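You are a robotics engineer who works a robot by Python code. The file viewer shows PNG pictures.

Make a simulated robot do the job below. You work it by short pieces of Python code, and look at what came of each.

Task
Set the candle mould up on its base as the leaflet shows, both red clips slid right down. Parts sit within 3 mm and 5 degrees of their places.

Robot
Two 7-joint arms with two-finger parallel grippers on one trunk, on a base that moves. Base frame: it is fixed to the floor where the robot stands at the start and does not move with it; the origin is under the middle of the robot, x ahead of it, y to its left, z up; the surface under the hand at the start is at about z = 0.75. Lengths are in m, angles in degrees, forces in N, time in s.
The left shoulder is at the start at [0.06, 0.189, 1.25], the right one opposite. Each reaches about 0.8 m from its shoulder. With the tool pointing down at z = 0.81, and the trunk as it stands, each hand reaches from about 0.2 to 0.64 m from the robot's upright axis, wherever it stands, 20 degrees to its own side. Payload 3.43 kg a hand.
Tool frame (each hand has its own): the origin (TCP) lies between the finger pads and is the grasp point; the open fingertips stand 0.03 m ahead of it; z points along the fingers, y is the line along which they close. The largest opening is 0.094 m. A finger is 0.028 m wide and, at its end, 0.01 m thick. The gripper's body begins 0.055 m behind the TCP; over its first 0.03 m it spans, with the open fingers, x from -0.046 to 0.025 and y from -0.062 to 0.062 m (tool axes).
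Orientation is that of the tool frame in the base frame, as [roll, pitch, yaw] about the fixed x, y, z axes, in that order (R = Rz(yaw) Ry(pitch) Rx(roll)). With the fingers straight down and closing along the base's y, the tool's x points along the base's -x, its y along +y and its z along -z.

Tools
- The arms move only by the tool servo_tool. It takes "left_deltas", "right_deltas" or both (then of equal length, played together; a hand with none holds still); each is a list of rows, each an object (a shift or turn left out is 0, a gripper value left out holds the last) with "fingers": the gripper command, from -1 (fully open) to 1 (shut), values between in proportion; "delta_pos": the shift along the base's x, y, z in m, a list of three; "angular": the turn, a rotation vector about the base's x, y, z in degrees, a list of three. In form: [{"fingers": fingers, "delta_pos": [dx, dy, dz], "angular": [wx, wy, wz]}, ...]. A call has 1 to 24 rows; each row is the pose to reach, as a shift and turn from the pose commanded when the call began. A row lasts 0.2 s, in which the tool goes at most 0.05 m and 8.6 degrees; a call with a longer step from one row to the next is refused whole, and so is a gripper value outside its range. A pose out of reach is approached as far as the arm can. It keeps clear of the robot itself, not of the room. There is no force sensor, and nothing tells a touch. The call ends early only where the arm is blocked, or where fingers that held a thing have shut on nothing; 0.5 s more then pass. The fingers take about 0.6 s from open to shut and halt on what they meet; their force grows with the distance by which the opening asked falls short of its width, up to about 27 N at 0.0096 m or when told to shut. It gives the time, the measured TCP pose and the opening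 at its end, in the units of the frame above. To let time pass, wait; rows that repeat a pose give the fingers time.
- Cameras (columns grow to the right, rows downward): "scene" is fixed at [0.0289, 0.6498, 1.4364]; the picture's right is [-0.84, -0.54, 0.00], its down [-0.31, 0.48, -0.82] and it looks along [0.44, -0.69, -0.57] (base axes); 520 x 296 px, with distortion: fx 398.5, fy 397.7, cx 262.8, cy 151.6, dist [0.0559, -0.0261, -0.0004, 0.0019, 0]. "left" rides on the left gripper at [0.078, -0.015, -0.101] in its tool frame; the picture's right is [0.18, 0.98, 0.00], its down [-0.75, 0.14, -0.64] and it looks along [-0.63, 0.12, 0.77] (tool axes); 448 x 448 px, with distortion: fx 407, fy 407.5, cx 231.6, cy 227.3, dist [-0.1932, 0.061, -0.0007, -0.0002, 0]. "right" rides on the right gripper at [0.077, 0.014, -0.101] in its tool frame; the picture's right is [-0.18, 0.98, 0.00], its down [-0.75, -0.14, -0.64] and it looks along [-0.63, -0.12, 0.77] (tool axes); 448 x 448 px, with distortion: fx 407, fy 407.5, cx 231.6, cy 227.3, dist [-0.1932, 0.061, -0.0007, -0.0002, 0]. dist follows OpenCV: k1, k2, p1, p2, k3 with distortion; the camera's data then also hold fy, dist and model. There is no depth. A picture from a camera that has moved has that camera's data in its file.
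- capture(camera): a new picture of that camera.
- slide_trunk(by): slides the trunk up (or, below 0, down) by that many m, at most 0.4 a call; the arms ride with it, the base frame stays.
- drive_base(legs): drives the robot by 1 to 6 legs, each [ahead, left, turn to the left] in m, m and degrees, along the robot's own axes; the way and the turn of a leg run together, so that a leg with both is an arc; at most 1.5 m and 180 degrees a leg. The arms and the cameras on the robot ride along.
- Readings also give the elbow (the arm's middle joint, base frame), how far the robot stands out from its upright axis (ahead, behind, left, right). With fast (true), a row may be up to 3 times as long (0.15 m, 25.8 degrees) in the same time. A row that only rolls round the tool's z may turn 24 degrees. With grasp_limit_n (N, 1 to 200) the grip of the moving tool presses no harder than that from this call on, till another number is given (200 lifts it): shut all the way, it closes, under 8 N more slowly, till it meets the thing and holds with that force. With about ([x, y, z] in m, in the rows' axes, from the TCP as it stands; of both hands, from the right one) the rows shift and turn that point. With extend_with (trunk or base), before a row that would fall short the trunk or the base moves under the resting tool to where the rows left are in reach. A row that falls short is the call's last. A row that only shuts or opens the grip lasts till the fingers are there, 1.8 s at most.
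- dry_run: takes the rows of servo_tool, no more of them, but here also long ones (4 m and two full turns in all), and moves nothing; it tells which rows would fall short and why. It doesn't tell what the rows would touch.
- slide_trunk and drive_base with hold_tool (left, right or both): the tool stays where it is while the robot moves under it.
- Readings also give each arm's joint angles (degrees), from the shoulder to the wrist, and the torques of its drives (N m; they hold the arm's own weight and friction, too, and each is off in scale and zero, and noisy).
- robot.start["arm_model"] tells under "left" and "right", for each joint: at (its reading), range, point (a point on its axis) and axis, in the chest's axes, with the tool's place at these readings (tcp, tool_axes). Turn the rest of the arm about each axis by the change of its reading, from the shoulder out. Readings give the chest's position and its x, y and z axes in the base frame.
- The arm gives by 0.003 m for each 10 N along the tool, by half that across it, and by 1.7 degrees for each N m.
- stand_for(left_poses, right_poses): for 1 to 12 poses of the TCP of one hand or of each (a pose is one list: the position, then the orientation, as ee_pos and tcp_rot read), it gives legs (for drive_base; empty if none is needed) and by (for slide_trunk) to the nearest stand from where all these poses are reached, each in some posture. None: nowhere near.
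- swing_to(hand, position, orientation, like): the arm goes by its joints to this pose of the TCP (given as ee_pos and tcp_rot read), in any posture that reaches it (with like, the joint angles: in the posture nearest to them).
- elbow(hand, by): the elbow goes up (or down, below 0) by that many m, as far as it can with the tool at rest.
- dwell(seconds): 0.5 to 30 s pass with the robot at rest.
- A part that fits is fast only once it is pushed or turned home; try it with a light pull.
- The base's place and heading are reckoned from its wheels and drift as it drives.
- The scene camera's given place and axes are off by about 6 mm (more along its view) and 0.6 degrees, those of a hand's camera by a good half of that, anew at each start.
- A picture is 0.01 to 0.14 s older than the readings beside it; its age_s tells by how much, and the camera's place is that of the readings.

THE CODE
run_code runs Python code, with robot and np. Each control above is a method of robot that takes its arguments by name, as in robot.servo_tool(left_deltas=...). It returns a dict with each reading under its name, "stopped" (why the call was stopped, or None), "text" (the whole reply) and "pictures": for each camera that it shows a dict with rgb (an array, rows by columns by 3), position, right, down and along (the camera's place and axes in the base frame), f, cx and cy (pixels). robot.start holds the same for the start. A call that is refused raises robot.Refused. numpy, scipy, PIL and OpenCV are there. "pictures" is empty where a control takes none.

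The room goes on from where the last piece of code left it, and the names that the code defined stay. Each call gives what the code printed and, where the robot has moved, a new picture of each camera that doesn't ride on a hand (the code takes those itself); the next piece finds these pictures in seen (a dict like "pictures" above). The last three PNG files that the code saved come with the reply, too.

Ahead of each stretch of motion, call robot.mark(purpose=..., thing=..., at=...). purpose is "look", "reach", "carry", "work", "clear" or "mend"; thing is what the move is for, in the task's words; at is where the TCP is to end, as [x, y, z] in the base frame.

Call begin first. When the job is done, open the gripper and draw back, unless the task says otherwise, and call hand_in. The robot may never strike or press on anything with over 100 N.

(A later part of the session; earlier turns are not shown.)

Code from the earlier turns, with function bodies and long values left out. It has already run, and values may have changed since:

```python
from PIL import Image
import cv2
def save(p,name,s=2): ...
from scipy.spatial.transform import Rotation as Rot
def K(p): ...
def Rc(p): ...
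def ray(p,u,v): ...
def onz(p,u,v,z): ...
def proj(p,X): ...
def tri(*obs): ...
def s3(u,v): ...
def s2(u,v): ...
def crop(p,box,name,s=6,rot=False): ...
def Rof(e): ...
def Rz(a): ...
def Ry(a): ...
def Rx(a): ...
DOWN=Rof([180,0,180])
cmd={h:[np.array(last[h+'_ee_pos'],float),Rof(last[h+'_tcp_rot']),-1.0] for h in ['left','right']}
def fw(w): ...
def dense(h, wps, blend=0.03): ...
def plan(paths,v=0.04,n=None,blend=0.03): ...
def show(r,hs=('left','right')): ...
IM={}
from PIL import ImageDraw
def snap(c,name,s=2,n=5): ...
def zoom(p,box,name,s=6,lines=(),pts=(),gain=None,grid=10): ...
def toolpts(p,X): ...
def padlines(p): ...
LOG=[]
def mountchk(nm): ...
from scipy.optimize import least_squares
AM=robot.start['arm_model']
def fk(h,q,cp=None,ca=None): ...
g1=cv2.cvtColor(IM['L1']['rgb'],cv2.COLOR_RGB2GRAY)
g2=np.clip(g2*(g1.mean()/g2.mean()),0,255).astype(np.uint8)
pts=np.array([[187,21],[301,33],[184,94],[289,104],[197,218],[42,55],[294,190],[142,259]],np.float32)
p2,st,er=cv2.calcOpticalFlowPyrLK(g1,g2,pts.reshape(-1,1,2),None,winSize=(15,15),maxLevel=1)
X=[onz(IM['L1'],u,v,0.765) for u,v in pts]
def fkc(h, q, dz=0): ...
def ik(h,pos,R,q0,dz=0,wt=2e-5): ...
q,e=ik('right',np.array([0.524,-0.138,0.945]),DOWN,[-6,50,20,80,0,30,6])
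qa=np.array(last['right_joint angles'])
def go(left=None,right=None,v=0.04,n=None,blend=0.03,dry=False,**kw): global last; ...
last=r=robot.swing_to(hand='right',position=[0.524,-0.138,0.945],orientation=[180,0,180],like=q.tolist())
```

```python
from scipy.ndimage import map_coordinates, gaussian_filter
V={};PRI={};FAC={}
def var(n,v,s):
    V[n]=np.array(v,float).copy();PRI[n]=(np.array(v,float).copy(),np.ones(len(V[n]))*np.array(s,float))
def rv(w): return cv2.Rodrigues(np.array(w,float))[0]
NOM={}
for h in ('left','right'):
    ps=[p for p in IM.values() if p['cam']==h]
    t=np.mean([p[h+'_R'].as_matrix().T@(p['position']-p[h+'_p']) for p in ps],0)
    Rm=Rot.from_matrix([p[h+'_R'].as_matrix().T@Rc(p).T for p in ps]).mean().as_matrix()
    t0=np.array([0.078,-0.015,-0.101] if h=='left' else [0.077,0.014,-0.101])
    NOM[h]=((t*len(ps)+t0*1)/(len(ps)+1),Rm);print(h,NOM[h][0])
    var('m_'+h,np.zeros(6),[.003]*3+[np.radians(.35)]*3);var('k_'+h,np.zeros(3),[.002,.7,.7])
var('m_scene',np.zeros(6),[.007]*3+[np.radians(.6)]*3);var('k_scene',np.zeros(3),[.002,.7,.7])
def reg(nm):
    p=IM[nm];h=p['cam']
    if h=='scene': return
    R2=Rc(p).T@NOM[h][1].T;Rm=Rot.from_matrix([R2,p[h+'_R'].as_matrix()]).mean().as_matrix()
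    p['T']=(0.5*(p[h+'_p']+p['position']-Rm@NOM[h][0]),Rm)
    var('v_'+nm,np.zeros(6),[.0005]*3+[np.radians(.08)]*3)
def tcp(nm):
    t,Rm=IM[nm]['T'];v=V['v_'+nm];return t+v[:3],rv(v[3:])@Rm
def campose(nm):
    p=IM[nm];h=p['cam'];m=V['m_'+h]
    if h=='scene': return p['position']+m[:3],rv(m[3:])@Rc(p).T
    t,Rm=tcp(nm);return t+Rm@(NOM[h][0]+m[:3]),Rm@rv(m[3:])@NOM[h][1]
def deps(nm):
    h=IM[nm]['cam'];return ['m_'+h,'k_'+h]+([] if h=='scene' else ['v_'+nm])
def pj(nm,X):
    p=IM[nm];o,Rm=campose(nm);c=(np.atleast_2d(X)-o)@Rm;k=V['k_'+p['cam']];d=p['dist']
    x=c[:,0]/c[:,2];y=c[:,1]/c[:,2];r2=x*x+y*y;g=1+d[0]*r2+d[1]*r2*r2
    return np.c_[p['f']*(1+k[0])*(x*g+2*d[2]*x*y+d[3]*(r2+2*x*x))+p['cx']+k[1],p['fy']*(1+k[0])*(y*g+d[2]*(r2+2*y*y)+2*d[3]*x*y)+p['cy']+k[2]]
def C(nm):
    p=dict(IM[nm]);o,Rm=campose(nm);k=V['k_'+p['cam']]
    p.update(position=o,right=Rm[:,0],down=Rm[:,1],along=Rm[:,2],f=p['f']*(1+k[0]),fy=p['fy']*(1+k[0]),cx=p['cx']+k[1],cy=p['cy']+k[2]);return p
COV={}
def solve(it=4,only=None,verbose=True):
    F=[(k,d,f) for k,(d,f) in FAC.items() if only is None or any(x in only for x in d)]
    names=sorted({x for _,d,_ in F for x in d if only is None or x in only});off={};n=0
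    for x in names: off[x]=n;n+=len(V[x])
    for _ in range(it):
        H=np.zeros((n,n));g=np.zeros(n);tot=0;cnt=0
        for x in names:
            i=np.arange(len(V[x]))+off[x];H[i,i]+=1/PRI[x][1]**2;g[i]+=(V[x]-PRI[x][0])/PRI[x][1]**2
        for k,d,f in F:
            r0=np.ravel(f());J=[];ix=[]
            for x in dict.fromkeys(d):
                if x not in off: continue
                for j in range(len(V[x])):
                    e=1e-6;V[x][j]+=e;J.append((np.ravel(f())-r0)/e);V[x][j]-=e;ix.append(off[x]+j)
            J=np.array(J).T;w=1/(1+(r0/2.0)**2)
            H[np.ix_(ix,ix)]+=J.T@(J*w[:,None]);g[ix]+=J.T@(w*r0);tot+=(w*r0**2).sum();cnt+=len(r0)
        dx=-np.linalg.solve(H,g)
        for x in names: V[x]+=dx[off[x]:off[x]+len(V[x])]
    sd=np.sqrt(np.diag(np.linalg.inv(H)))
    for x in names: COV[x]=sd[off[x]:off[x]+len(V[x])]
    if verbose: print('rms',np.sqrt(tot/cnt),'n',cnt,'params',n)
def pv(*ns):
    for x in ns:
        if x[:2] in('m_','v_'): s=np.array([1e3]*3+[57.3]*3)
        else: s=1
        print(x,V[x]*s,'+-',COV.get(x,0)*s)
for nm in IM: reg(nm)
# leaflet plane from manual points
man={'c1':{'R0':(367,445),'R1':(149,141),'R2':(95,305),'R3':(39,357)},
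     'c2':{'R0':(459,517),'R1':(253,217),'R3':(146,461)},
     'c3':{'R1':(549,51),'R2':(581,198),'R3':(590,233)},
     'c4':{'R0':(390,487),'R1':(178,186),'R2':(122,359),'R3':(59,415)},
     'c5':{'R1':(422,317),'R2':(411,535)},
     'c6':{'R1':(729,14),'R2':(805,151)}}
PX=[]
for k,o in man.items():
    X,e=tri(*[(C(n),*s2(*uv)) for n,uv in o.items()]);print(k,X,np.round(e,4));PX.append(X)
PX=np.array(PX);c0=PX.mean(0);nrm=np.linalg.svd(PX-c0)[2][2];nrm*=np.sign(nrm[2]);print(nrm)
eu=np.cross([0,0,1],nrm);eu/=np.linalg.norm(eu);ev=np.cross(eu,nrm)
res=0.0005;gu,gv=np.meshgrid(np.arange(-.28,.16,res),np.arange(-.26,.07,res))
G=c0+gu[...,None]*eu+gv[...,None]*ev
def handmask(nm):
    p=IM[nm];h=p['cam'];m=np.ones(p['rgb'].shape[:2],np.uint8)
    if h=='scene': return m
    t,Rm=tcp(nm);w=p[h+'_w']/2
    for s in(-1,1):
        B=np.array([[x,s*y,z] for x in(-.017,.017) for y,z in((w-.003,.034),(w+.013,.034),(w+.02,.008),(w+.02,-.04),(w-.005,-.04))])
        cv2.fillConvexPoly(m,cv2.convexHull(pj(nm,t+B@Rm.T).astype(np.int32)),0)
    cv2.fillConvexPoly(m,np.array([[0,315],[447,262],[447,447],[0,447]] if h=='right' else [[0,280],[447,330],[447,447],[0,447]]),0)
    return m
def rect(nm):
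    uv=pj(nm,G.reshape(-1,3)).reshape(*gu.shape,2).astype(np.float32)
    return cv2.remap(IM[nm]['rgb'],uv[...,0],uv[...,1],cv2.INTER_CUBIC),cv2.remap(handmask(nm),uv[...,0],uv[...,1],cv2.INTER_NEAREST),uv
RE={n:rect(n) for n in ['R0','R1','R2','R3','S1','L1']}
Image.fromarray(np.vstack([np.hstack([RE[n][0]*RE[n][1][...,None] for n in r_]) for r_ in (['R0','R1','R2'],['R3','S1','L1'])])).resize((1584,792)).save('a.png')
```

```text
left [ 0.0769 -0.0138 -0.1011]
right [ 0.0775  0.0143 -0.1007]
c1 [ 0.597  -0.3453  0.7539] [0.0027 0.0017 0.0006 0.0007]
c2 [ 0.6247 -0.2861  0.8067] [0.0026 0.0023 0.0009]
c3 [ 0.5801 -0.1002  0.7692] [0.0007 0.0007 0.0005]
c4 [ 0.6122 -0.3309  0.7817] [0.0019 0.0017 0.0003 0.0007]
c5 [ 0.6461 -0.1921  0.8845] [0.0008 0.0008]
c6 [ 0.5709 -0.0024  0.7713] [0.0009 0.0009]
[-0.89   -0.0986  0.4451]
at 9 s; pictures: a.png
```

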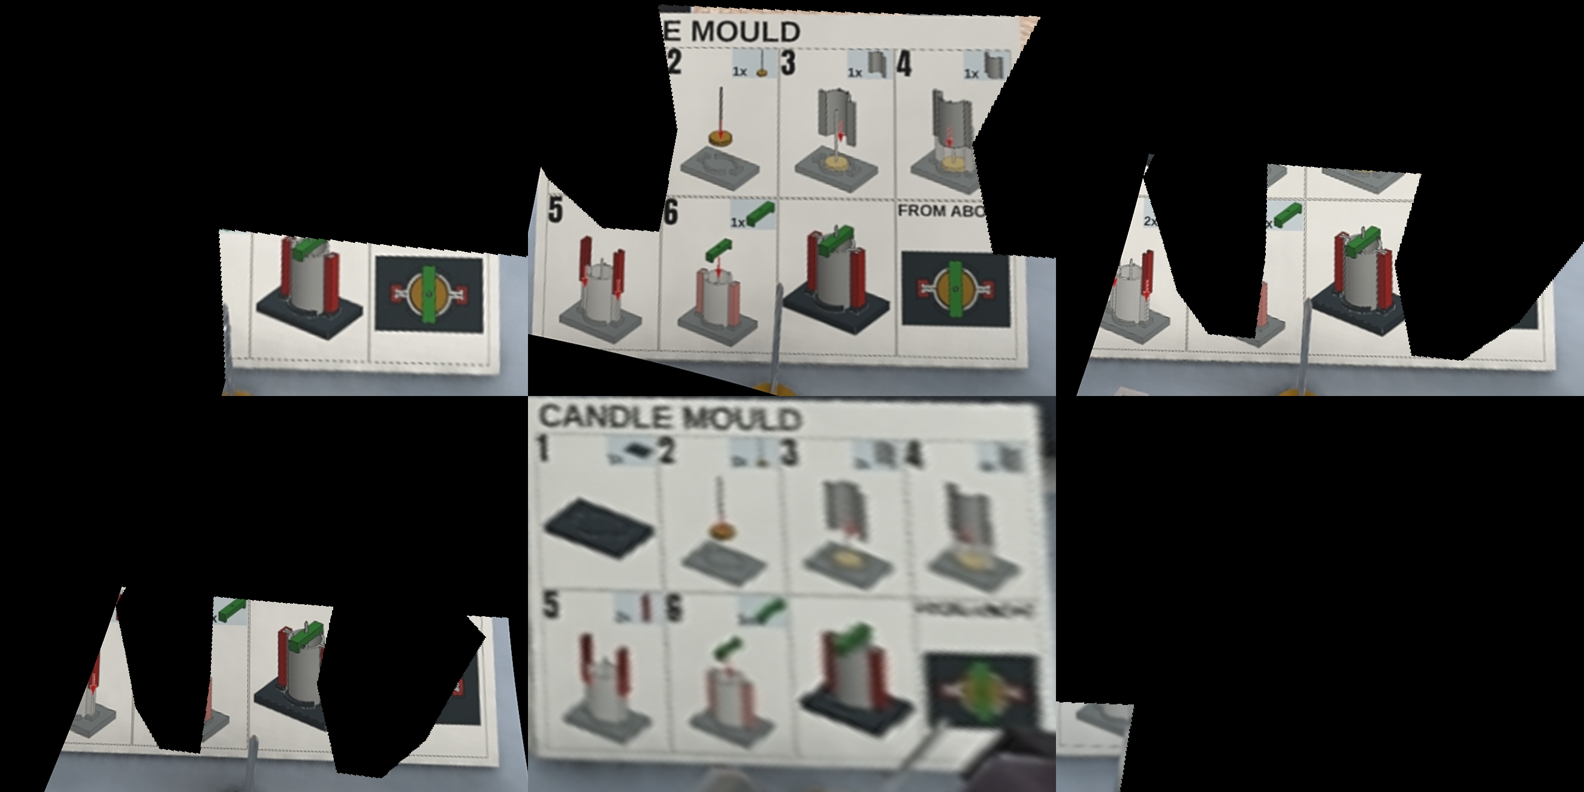

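```python
def handmask(nm):
    p=IM[nm];h=p['cam'];m=np.ones(p['rgb'].shape[:2],np.uint8)
    if h=='scene': return m
    t,Rm=tcp(nm);w=p[h+'_w']/2
    for s in(-1,1):
      for yz in (((w-.002,.031),(w+.011,.031),(w+.012,.0),(w-.002,0)),((w-.004,.01),(w+.017,.01),(w+.018,-.04),(w-.004,-.04))):
        B=np.array([[x,s*y,z] for x in(-.0145,.0145) for y,z in yz])
        cv2.fillConvexPoly(m,cv2.convexHull(pj(nm,t+B@Rm.T).astype(np.int32)),0)
    cv2.fillConvexPoly(m,np.array([[0,318],[447,265],[447,447],[0,447]] if h=='right' else [[0,284],[447,334],[447,447],[0,447]]),0)
    return m
def unp(nm,uv):
    p=IM[nm];k=V['k_'+p['cam']];d=p['dist'];uv=np.atleast_2d(uv)
    xd=(uv[:,0]-p['cx']-k[1])/(p['f']*(1+k[0]));yd=(uv[:,1]-p['cy']-k[2])/(p['fy']*(1+k[0]));x,y=xd,yd
    for _ in range(8):
        r2=x*x+y*y;g=1+d[0]*r2+d[1]*r2*r2
        x,y=(xd-2*d[2]*x*y-d[3]*(r2+2*x*x))/g,(yd-d[2]*(r2+2*y*y)-2*d[3]*x*y)/g
    o,Rm=campose(nm);return o,np.c_[x,y,np.ones(len(x))]@Rm.T
var('leaf',[0,0,0],[.05,.2,.2])
def onleaf(nm,uv):
    o,d=unp(nm,uv);a=V['leaf'];n=nrm-a[1]*eu-a[2]*ev
    return o+d*(((c0-o)@n+a[0])/(d@n))[:,None]
def rect(nm):
    a=V['leaf'];GG=G+(a[0]+a[1]*gu+a[2]*gv)[...,None]*nrm
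    uv=pj(nm,GG.reshape(-1,3)).reshape(*gu.shape,2).astype(np.float32)
    m=handmask(nm)
    if nm in('R0','R1','R2','R3','S1'):
        q=pj(nm,[[.526,-.138,.76],[.526,-.138,.888]]).astype(int);cv2.line(m,tuple(map(int,q[0])),tuple(map(int,q[1])),0,14)
    return cv2.remap(IM[nm]['rgb'],uv[...,0],uv[...,1],cv2.INTER_CUBIC),cv2.remap(m,uv[...,0],uv[...,1],cv2.INTER_NEAREST),uv
def leafmatch(a,b,srch=24,hw=14,blur=1.5,sig=.3,thr=.93):
    A,mA,uA=rect(a);B,mB,uB=rect(b)
    gA=gaussian_filter(A.astype(np.float32).mean(2),blur);gB=gaussian_filter(B.astype(np.float32).mean(2),1.5)
    ker=np.ones((2*hw+5,2*hw+5),np.uint8);eA=cv2.erode(mA,ker);eB=cv2.erode(mB,ker)
    mm=eA*eB;mm[:hw+srch+1]=0;mm[-hw-srch-1:]=0;mm[:,:hw+srch+1]=0;mm[:,-hw-srch-1:]=0
    mm[G[...,2]<0.763]=0;mm[:,800:]=0
    cs=cv2.goodFeaturesToTrack(gA,80,0.01,18,mask=mm,blockSize=7);o=[]
    if cs is None: print('none');return
    for x,y in cs[:,0].astype(int):
        M=cv2.matchTemplate(gB[y-hw-srch:y+hw+srch+1,x-hw-srch:x+hw+srch+1],gA[y-hw:y+hw+1,x-hw:x+hw+1],cv2.TM_CCOEFF_NORMED)
        j,i=np.unravel_index(M.argmax(),M.shape)
        if M.max()<thr or min(i,j)==0 or max(i,j)==2*srch: continue
        dx=.5*(M[j,i-1]-M[j,i+1])/(M[j,i-1]-2*M[j,i]+M[j,i+1]);dy=.5*(M[j-1,i]-M[j+1,i])/(M[j-1,i]-2*M[j,i]+M[j+1,i])
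        xb,yb=x+i-srch+dx,y+j-srch+dy
        if not eB[int(yb),int(xb)]: continue
        o.append([*uA[y,x],*[map_coordinates(uB[...,k],[[yb],[xb]],order=1)[0] for k in(0,1)]])
    o=np.array(o,float);print(a,b,len(o))
    if len(o): FAC['leaf',a,b]=(deps(a)+deps(b)+['leaf'],lambda:(pj(b,onleaf(a,o[:,:2]))-o[:,2:])/sig)
for rep in range(2):
    for b in ['R0','R2','R3']: leafmatch('R1',b,srch=[24,8][rep])
    leafmatch('R1','S1',blur=3.5,hw=20,srch=[24,8][rep],thr=.9)
    solve(5)
pv('m_right','k_right','m_scene','k_scene','leaf',*['v_R%d'%i for i in range(4)])
zoom(IM['R2'],(120,130,190,230),'a.png',10,gain=1)
zoom(IM['R2'],(290,105,360,205),'b.png',10,gain=1)
a=zoom(IM['L3'],(70,100,130,210),'c.png',10,gain=1);b=zoom(IM['L3'],(340,140,400,250),'c.png',10,gain=1)
Image.fromarray(np.hstack([a,b])).save('c.png')
```

```text
R1 R0 24
R1 R2 46
R1 R3 23
R1 S1 57
rms 0.740370156860399 n 300 params 45
R1 R0 26
R1 R2 41
R1 R3 25
R1 S1 78
rms 0.36490453908815434 n 340 params 45
m_right [ 4.5092 -1.0608 -3.2643 -0.0352 -0.2253  0.0602] +- [1.4969 2.8298 1.5731 0.1537 0.1857 0.16  ]
k_right [-0.0011 -0.1062 -0.1802] +- [0.0019 0.669  0.6573]
m_scene [1.2971 5.8385 1.4753 0.2355 0.0639 0.2553] +- [3.8543 4.4203 4.1883 0.1902 0.2676 0.204 ]
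k_scene [-0.0003  0.0253 -0.0151] +- [0.0019 0.6906 0.6856]
leaf [-0.0015  0.0283  0.063 ] +- [0.0018 0.0033 0.0045]
v_R0 [ 0.3753  0.0602  0.2342  0.0028 -0.0754  0.0153] +- [0.4675 0.4394 0.469  0.0675 0.073  0.0648]
v_R1 [-0.3467  0.1556 -0.0892  0.0085  0.0426 -0.0259] +- [0.4573 0.3987 0.4539 0.0577 0.0705 0.0685]
v_R2 [ 0.4318 -0.1922 -0.4669 -0.0011  0.0048 -0.002 ] +- [0.3519 0.3429 0.3378 0.0556 0.0699 0.0591]
v_R3 [-0.4672 -0.0534  0.3145  0.0081  0.0137  0.0117] +- [0.4364 0.3784 0.4292 0.0588 0.0749 0.0641]
at 9 s; pictures: a.png, b.png, c.png
```

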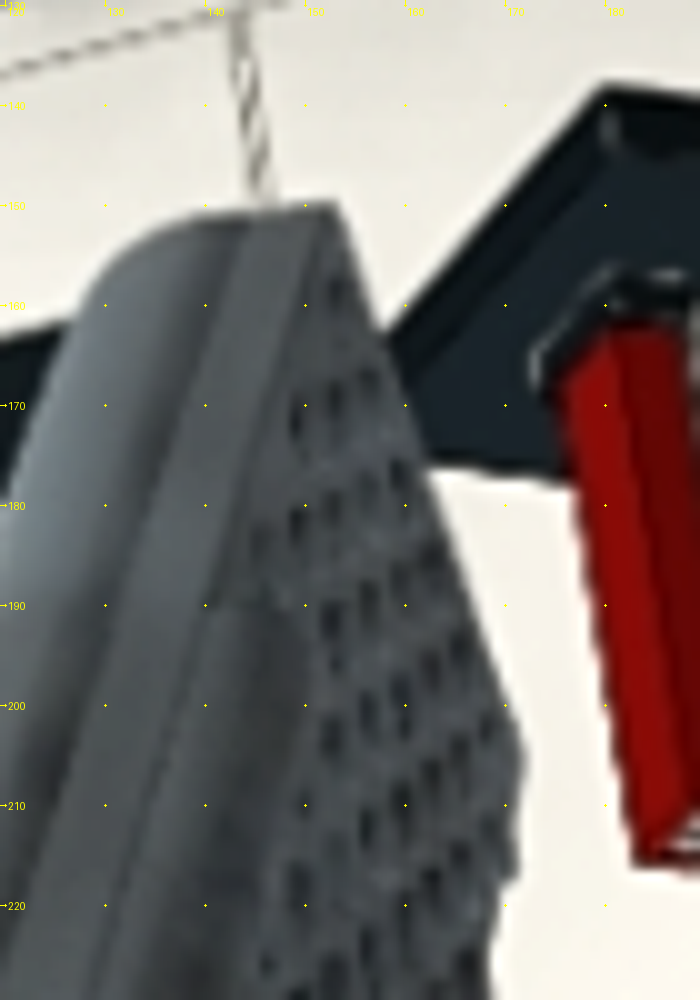

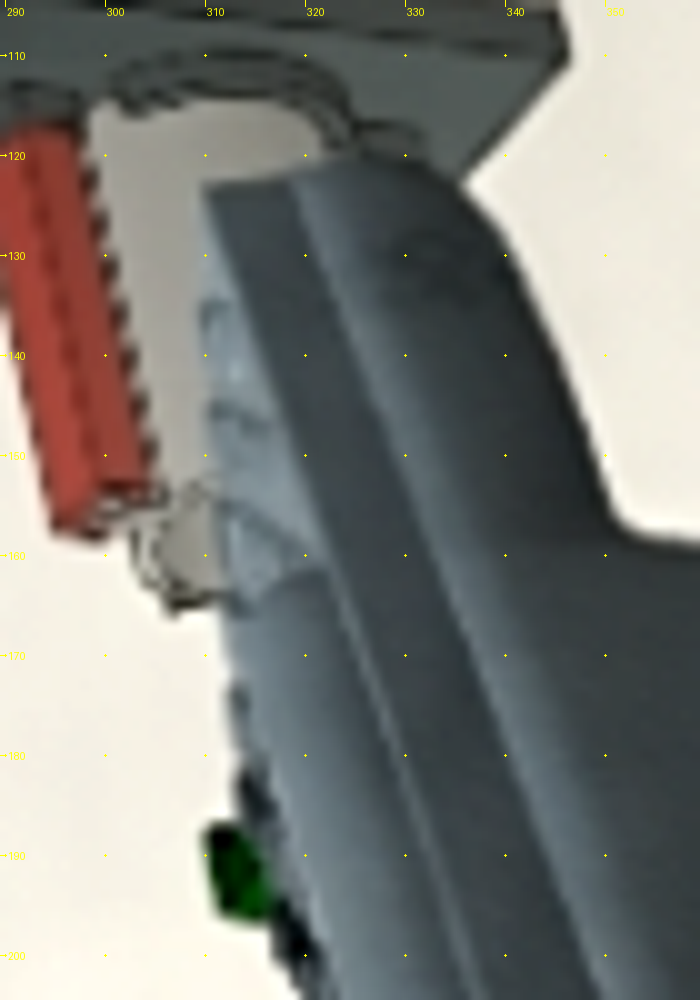

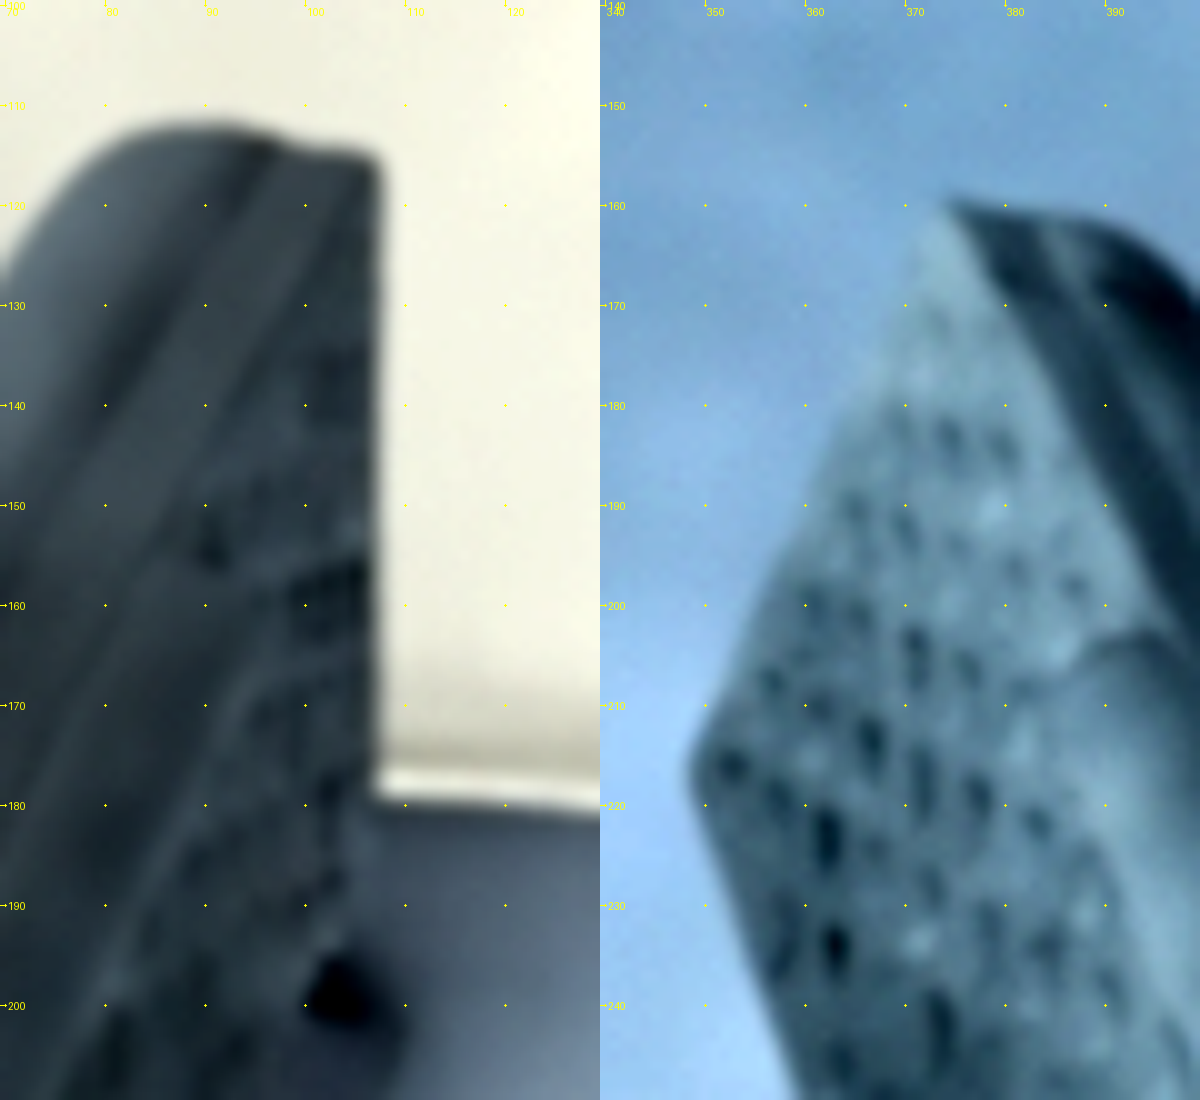

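```python
var('pad',[.013,.03,0,0],[.001,.0005,.0004,.0003])
def padfac(nm,obs,w=None):
    p=IM[nm];w=p[p['cam']+'_w'] if w is None else w;o=np.array(obs,float)
    def f():
        a=V['pad'];t,Rm=tcp(nm);X=np.c_[a[3]+o[:,0]*a[0],o[:,1]*(w/2+a[2]),np.ones(len(o))*a[1]]
        return (pj(nm,t+X@Rm.T)-o[:,2:4])/o[:,4:6]
    FAC['pad',nm]=(deps(nm)+['pad'],f)
padfac('R0',[[1,-1,109.3,157.5,.5,.5],[-1,-1,131.8,210.5,.5,1],[1,1,357.6,116.3,.5,.5],[-1,1,357.5,176,.5,3]])
padfac('R2',[[1,-1,152.8,149.6,.5,.5],[-1,-1,172,204.5,.5,1.5],[1,1,309.5,122.8,.5,.5]])
padfac('L3',[[1,-1,107.8,114.8,.5,.5],[-1,-1,107.3,177,.5,4],[1,1,373.5,159.2,.7,.5],[-1,1,348,216.5,.5,1]])
solve();pv('m_right','m_left','pad')
EDG={}
def edges(nm,key,model,vs,srch=3,sig=.5,thr=2.5,mask=True,sm=.6):
    # model() -> list of 3D polylines (samples), optionally (polyline, polarity)
    p=IM[nm];im=p.get('f32',p['rgb']).astype(float);im=np.stack([gaussian_filter(im[...,k],sm) for k in range(3)],-1)
    hm=handmask(nm) if mask else np.ones(im.shape[:2],np.uint8)
    cs=model();U=[];N=[]
    for c in cs:
        u=pj(nm,c);t=np.gradient(u,axis=0);t/=np.linalg.norm(t,axis=1)[:,None]+1e-12;U.append(u);N.append(np.c_[-t[:,1],t[:,0]])
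    U=np.vstack(U);N=np.vstack(N);s=np.arange(-srch-.5,srch+.51,.25)
    Q=U[:,None]+s[None,:,None]*N[:,None]
    pr=np.stack([map_coordinates(im[...,k],[Q[...,1],Q[...,0]],order=3,mode='nearest') for k in range(3)],-1)
    g=np.linalg.norm(np.gradient(pr,axis=1),axis=2)*4/np.sqrt(3);ok=[];E=[]
    for i in range(len(U)):
        u,v=U[i]
        if not(2<u<im.shape[1]-3 and 2<v<im.shape[0]-3) or not hm[int(v),int(u)]: continue
        pk=[j for j in range(1,len(s)-1) if g[i,j]>=g[i,j-1] and g[i,j]>g[i,j+1] and g[i,j]>thr]
        if not pk: continue
        j=max(pk,key=lambda j:g[i,j]*np.exp(-.5*(s[j]/(srch*.8))**2))
        d=.5*(g[i,j-1]-g[i,j+1])/(g[i,j-1]-2*g[i,j]+g[i,j+1]);ok.append(i);E.append(U[i]+(s[j]+d*.25)*N[i])
    if not ok: FAC.pop((key,nm),None);print('no edges',key,nm);return
    E=np.array(E);Nn=N[ok];EDG[key,nm]=(E,model)
    FAC[key,nm]=(deps(nm)+list(vs),lambda:((pj(nm,np.vstack(model())[ok])-E)*Nn).sum(1)/sig)
def showfit(nm,keys,name,box=None,s=None,extra=(),gain=1,dots=True):
    L=[pj(nm,c) for k in keys for c in EDG[k,nm][1]()]+[pj(nm,c) for c in extra];A=np.vstack(L);H_,W_=IM[nm]['rgb'].shape[:2]
    if box is None: box=(max(0,int(A[:,0].min()-12)),max(0,int(A[:,1].min()-12)),min(W_,int(A[:,0].max()+12)),min(H_,int(A[:,1].max()+12)))
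    if s is None: s=int(max(2,min(14,1000/max(box[2]-box[0],box[3]-box[1]))))
    im=zoom(IM[nm],box,name,s,L,gain=gain);d=ImageDraw.Draw(im)
    if dots:
      for k in keys:
        for u,v in EDG[k,nm][0]:
            x,y=(u-box[0]+.5)*s,(v-box[1]+.5)*s;d.ellipse([x-1.5,y-1.5,x+1.5,y+1.5],fill='magenta')
    im.save(name);return im
def side(ims,name):
    H_=max(i.height for i in ims);o=Image.new('RGB',(sum(i.width+4 for i in ims),H_));x=0
    for i in ims: o.paste(i,(x,0));x+=i.width+4
    o.save(name)
def seg(a,b,n=8,m=.1): return np.array(a,float)+np.linspace(m,1-m,n)[:,None]*(np.array(b,float)-np.array(a,float))
def arc(c,r,a0,a1,n=16):
    t=np.radians(np.linspace(a0,a1,n));return np.array(c,float)+r*np.c_[np.cos(t),np.sin(t),0*t]
def azim(c,o): return np.degrees(np.arctan2(o[1]-c[1],o[0]-c[0]))
var('zt',[.752],[.01]);var('pinD',[.022,.008,.0025,.13],[.003,.003,.001,.01]);var('pin0',[.523,-.139],[.01,.01])
def pinloc(o,zmax=None):
    rd,hd,rp,hp=V['pinD'];a=azim([0,0],o);out=[arc([0,0,hd],rd,a-160,a-100,8),arc([0,0,hd],rd,a+100,a+160,8),arc([0,0,hd],rd,a-40,a+40,8),arc([0,0,0],rd,a-65,a+65,12)]
    for s in(-90,90):
        e=rp*np.array([np.cos(np.radians(a+s)),np.sin(np.radians(a+s)),0]);out.append(seg(e+[0,0,.03],e+[0,0,zmax or hp-.008],14,0))
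    return out
def pinmodel(nm,pv_='pin0'):
    def f():
        c=np.r_[V[pv_],V['zt']];return [c+x for x in pinloc(campose(nm)[0]-c)]
    return f
tips={'R0':(360.5,222.8),'R1':(246.5,80),'R2':s2(505,311),'R3':s2(480,275)}
for nm,uv in tips.items():
    FAC['tip',nm]=(deps(nm)+['pin0','zt','pinD'],lambda nm=nm,uv=uv:(pj(nm,np.r_[V['pin0'],V['zt']+V['pinD'][3]])[0]-uv)/1.0)
print(tri(*[(C(n),*uv) for n,uv in tips.items()]))
X,e=tri((C('R0'),336.5,159.3),(C('R2'),*s2(481,102)),(C('R3'),*s2(473,114)));print(X,e)
V['pin0'][:]=X[:2];V['zt'][0]=X[2]-.008
for sr in(4,2):
    for nm in tips: edges(nm,'pin',pinmodel(nm),['pin0','zt','pinD'],sr)
    solve()
pv('m_right','pin0','zt','pinD')
side([showfit(nm,['pin'],'a.png',s=6) for nm in ['R0','R2','R3']],'a.png')
zoom(IM['R0'],(175,0,295,130),'b.png',9,gain=1)
zoom(IM['S0'],(295,130,365,180),'c.png',14,gain=1)
```

```text
rms 0.37412031755282815 n 362 params 64
m_right [ 5.0794 -0.594  -4.8229 -0.0071 -0.3062  0.0104] +- [0.734  0.376  0.86   0.1326 0.1776 0.1088]
m_left [-0.7325 -2.4756  4.392   0.0005  0.0786  0.2408] +- [0.8875 0.9232 0.9113 0.2936 0.3251 0.1783]
pad [ 0.0134  0.03    0.0005 -0.    ] +- [0.0002 0.0005 0.0002 0.0003]
(array([ 0.5308, -0.1367,  0.8807]), [0.00022679328880222886, 0.0002729853992255379, 0.00054324172106718, 0.00030027221718409653])
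[ 0.5299 -0.1362  0.7594] [0.0004405037864779475, 0.0004576754772632229, 9.981146982588955e-05]
rms 0.5785020829511393 n 588 params 71
rms 0.5297629358747377 n 587 params 71
m_right [ 5.6549 -0.8323 -4.8064 -0.0821 -0.4992  0.0369] +- [0.6873 0.2646 0.8446 0.0931 0.1544 0.1042]
pin0 [ 0.5304 -0.1362] +- [0.0009 0.0004]
zt [0.7494] +- [0.0013]
pinD [0.0223 0.0126 0.0024 0.1327] +- [0.0001 0.0004 0.     0.0009]
at 9 s; pictures: a.png, b.png, c.png
```

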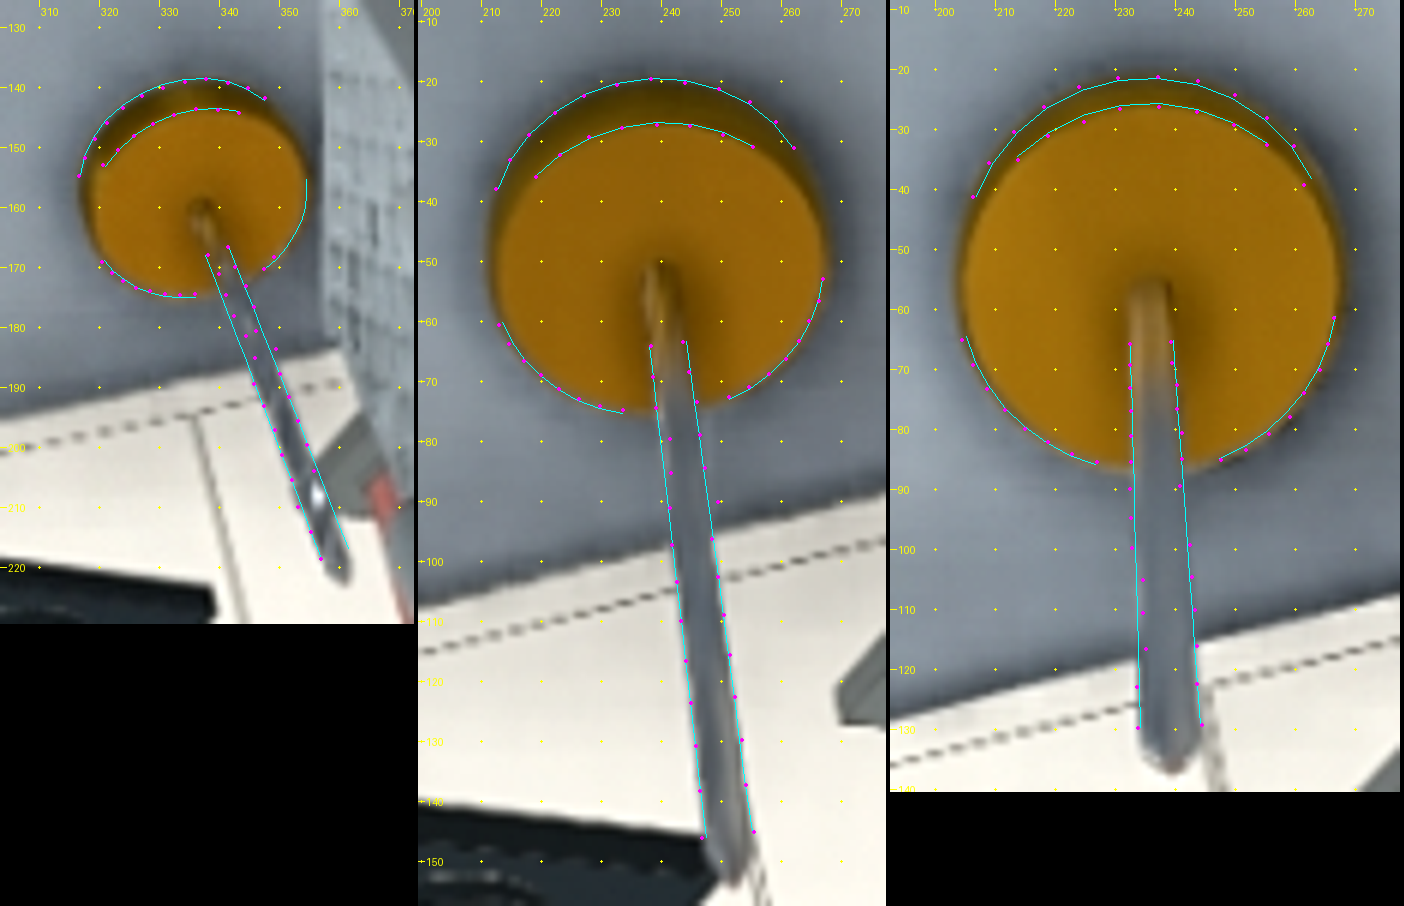

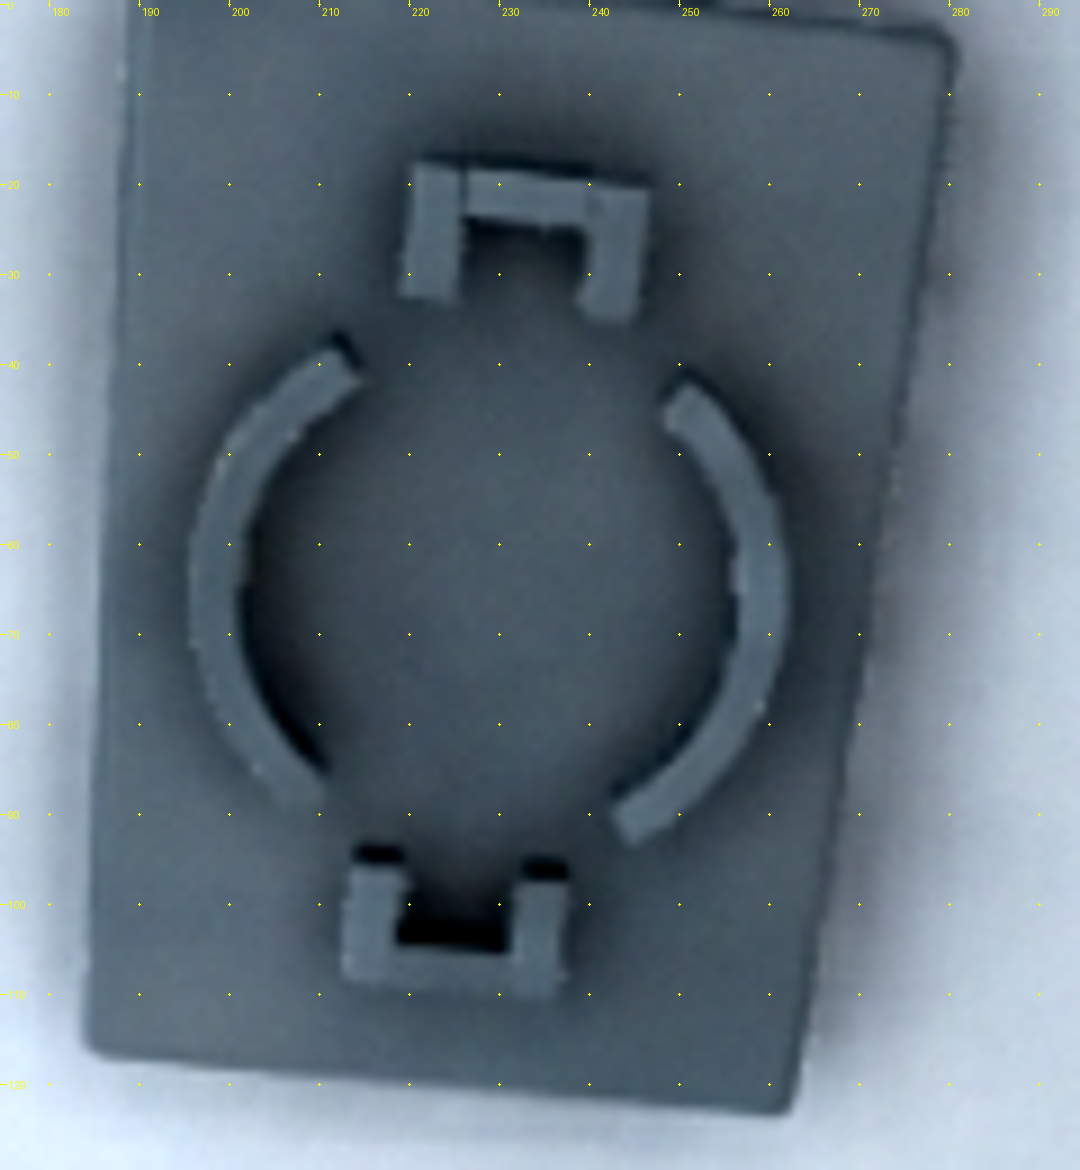

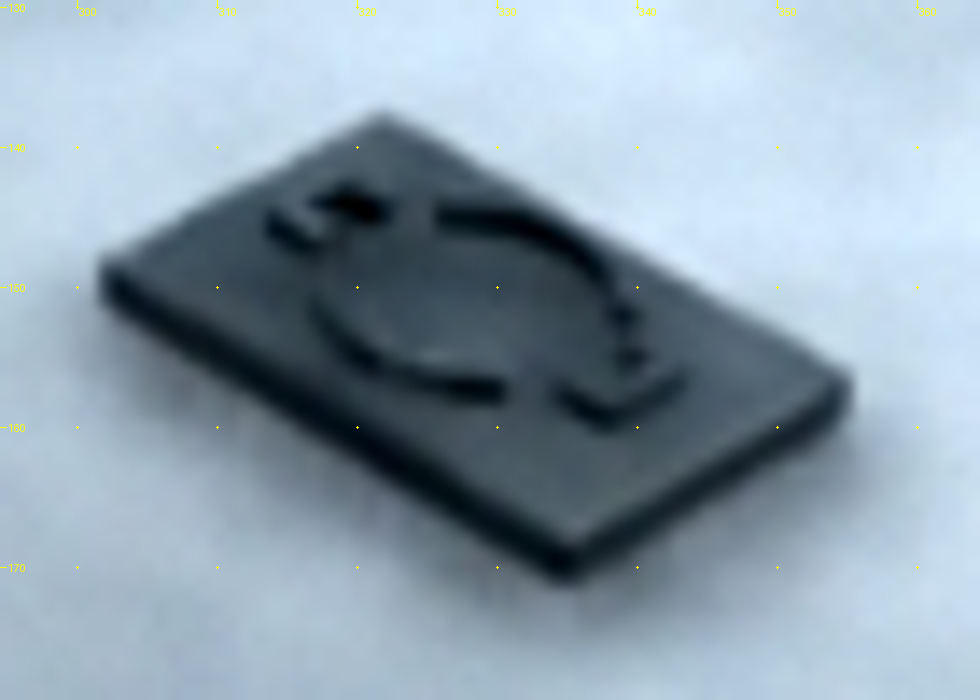

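```python
c=onz(C('R0'),228.8,65.2,.767);a=onz(C('R0'),233.3,19,.767);b=onz(C('R0'),224.5,109.4,.767);print(c,(a+b)/2,np.linalg.norm(b-a),azim(a,b))
var('base',[*((a+b)/2)[:2],np.radians(azim(a,b))],[.01,.01,.1])
var('baseD',[.066,.045,.012,.005,.028,.034,.007,.0125,.034,.043,.049],[.003]*11)
def place(pose,z,L):
    c,s=np.cos(pose[2]),np.sin(pose[2]);M=np.array([[c,s,0],[-s,c,0],[0,0,1]]);return [x@M+[pose[0],pose[1],z] for x in L]
def tolocal(pose,z,o):
    c,s=np.cos(pose[2]),np.sin(pose[2]);M=np.array([[c,s,0],[-s,c,0],[0,0,1]]);return M@(o-[pose[0],pose[1],z])
def baseloc(o,detail=True):
    L,W,T,Hh,ri,ro,pi_,po,x0,x1,x2=V['baseD'];out=[]
    for s in(-1,1):
        vis=s*o[0]>.075;out.append(seg([s*L,-W,T],[s*L,W,T],10))
        if s*o[0]>.16: out.append(seg([s*L,-W,0],[s*L,W,0],10))
        out.append(seg([-L,s*W,T],[L,s*W,T],14))
        if s*o[1]>.14: out.append(seg([-L,s*W,0],[L,s*W,0],14))
        if detail:
            z=T+Hh
            out+=[arc([0,0,z],ri,s*90-45,s*90+45,12),arc([0,0,z],ro,s*90-45,s*90+45,12),seg([s*x1,-pi_,z],[s*x1,pi_,z],4,.2),seg([s*x2,-po,z],[s*x2,po,z],6)]
            for t in(-1,1): out+=[seg([s*x0,t*pi_,z],[s*x1,t*pi_,z],3,.25),seg([s*x0,t*po,z],[s*x2,t*po,z],4,.15),seg([s*x0,t*pi_,z],[s*x0,t*po,z],2,.35)]
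    return out
def basemodel(nm,b='base'):
    o=tolocal(V[b],V['zt'][0],campose(nm)[0])
    return lambda:place(V[b],V['zt'][0],baseloc(o,IM[nm]['cam']!='scene'))
for sr in(3,1.5):
    for nm in('R0','S0'): edges(nm,'base',basemodel(nm),['base','baseD','zt'],sr,thr=1.2)
    solve()
pv('base','baseD','zt','pin0');print(np.degrees(V['base'][2]))
side([showfit('R0',['base'],'a.png',s=7),showfit('S0',['base'],'a.png',s=10)],'a.png')
gp=np.r_[V['pin0'],.880]
robot.mark(purpose='reach',thing='wick pin',at=gp.tolist())
go(right=[(gp+[0,0,.04],None,fw(.04)),(gp,None,fw(.024))],v=.025,blend=.015)
snap('right','R4');reg('R4')
edges('R4','pin',pinmodel('R4'),['pin0','zt','pinD'],4);solve();edges('R4','pin',pinmodel('R4'),['pin0','zt','pinD'],2);solve()
showfit('R4',['pin'],'b.png')
t,Rm=tcp('R4');print(t,Rm.T@(np.r_[V['pin0'],.865]-t));pv('v_R4','m_right','zt','pinD')
```

```text
[ 0.392  -0.2438  0.767 ] [ 0.3933 -0.2442  0.767 ] 0.09716697349352946 -16.131284004632608
rms 0.5763372073010544 n 803 params 85
rms 0.5490028126115929 n 803 params 85
base [ 0.3931 -0.244  -0.2853] +- [0.0008 0.0005 0.0026]
baseD [0.0656 0.045  0.0105 0.0077 0.0288 0.0344 0.0068 0.013  0.0336 0.0433 0.0485] +- [0.0003 0.0002 0.0006 0.0006 0.0001 0.0002 0.0002 0.0001 0.0002 0.0002 0.0002]
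zt [0.7503] +- [0.0013]
pin0 [ 0.5305 -0.1362] +- [0.0009 0.0004]
-16.34912411311749
right [0.5296, -0.1353, 0.8803] [179.9, -0.1, -179.9] w 0.024 q [-6.4, 84.4, -15.7, 81.8, 0.0, 30.1, 6.3] tq [0.17, -15.44, -10.75, -2.42, 0.02, 0.03, -0.01]
t 10.0 stopped None chest [-0.0107, 0.0003, 1.2568]
rms 0.5716974201644689 n 866 params 91
rms 0.5675664157574583 n 866 params 91
[ 0.5304 -0.1349  0.881 ] [ 0.0004 -0.0014  0.016 ]
v_R4 [ 0.4293  0.1612  0.1626 -0.0655 -0.0412  0.0002] +- [0.3667 0.284  0.4274 0.057  0.0766 0.08  ]
m_right [ 5.9388 -0.6523 -4.9402 -0.0538 -0.5432  0.0575] +- [0.6634 0.2361 0.8265 0.0877 0.1353 0.101 ]
zt [0.7503] +- [0.0012]
pinD [0.0222 0.0128 0.0024 0.1323] +- [0.0001 0.0003 0.     0.0008]
at 10 s; pictures: scene, a.png, R4.png, b.png
```

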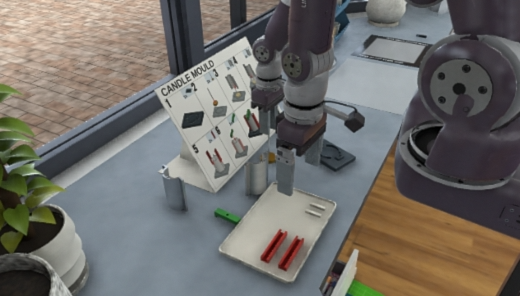

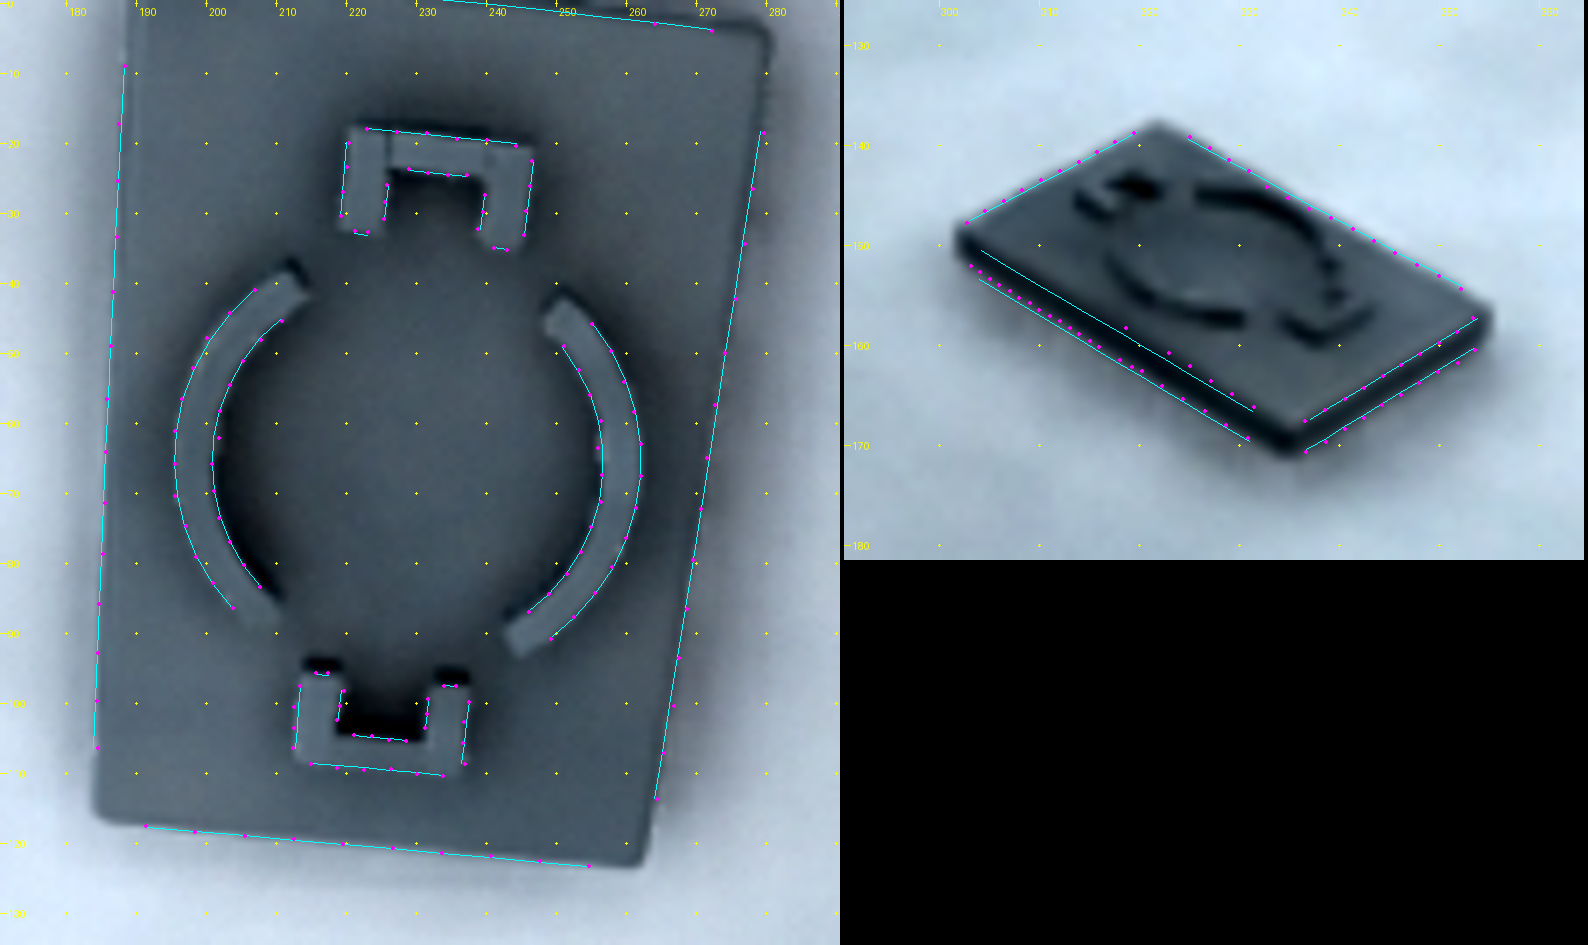

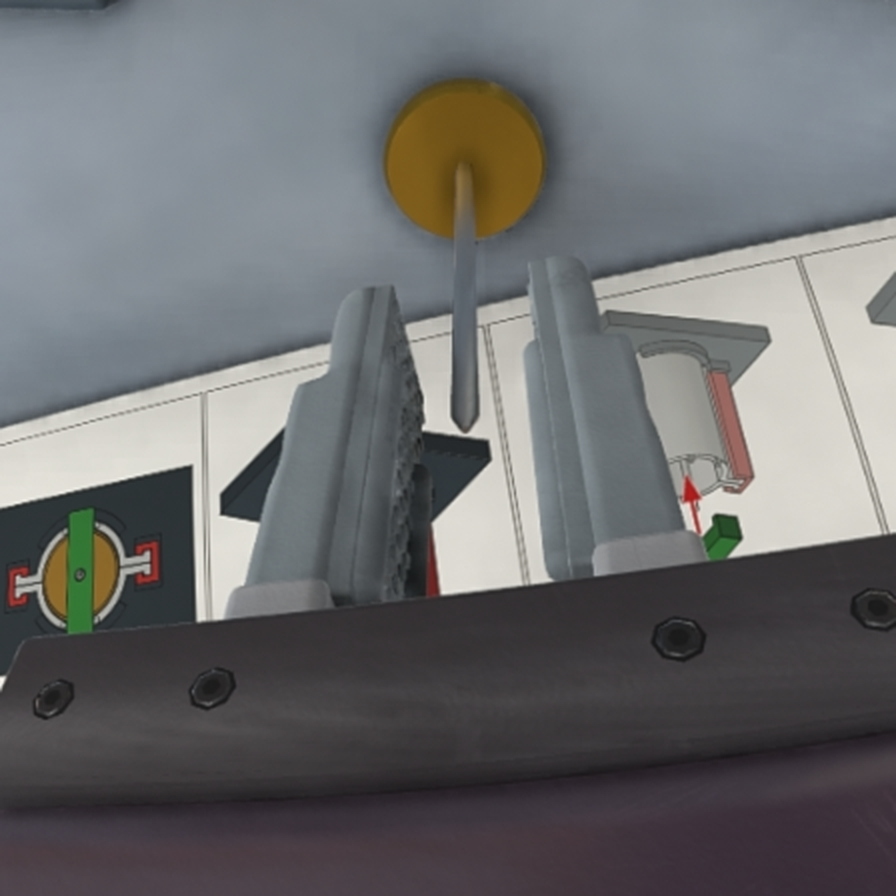

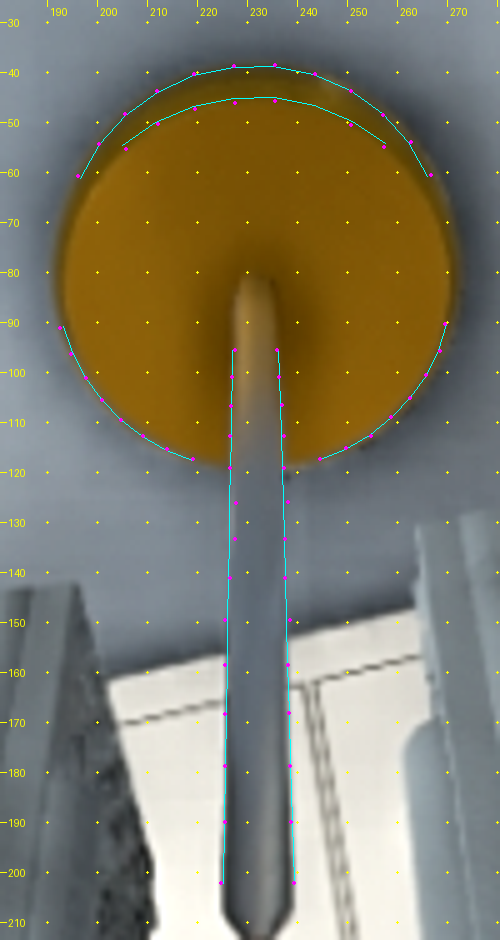

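```python
def grip(h,f,**kw):
    global last
    last=r=robot.servo_tool(**{h+'_deltas':[dict(fingers=f)]},**kw);cmd[h][2]=f;show(r,[h]);LOG.append((r,{k:list(cmd[k]) for k in cmd}));return r
def rows(h,rs,**kw):
    global last
    last=r=robot.servo_tool(**{h+'_deltas':[dict(delta_pos=list(map(float,d)),fingers=float(f)) for d,f in rs]},**kw)
    cmd[h][0]=cmd[h][0]+rs[-1][0];cmd[h][2]=rs[-1][1];show(r,[h]);LOG.append((r,{k:list(cmd[k]) for k in cmd}))
    if r['stopped'] or any('out of reach' in k for k in r): print(r['text']);raise RuntimeError('early')
    return r
crop(IM['R4'],(0,230,100,325),'a.png',12)
rows('right',[([0,-.0012,0],fw(.016)),([0,-.0012,0],1),([0,-.0012,0],1)])
snap('right','R5');reg('R5')
assert .001<last['right_gripper_width']<.007
bc=V['base'][:2].copy()
robot.mark(purpose='carry',thing='wick pin',at=[*bc,.892])
p0=cmd['right'][0].copy();print(p0)
go(right=[(p0+[0,0,.05],None),([*bc,.935],None),([*bc,.908],None)],v=.03,blend=.025)
snap('right','R6');reg('R6');snap('scene','S6',0)
```

```text
right [0.5304, -0.1364, 0.8808] [179.9, -0.1, -179.9] w 0.0047 q [-6.2, 84.3, -15.6, 81.9, 0.0, 29.9, 6.1] tq [-0.08, -15.43, -11.44, -3.23, -0.05, 0.02, 0.01]
t 10.9 stopped None chest [-0.0107, 0.0002, 1.2567]
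[ 0.5305 -0.1374  0.88  ]
right [0.3928, -0.2445, 0.9093] [179.9, 0.0, -179.9] w 0.0047 q [9.2, 63.8, -4.3, 117.4, -1.4, 3.5, -7.9] tq [0.03, -13.23, -8.49, -0.35, -0.1, 0.08, 0.04]
t 13.6 stopped None chest [-0.0098, 0.0008, 1.2587]
at 14 s; pictures: scene, a.png, R5.png, R6.png
```

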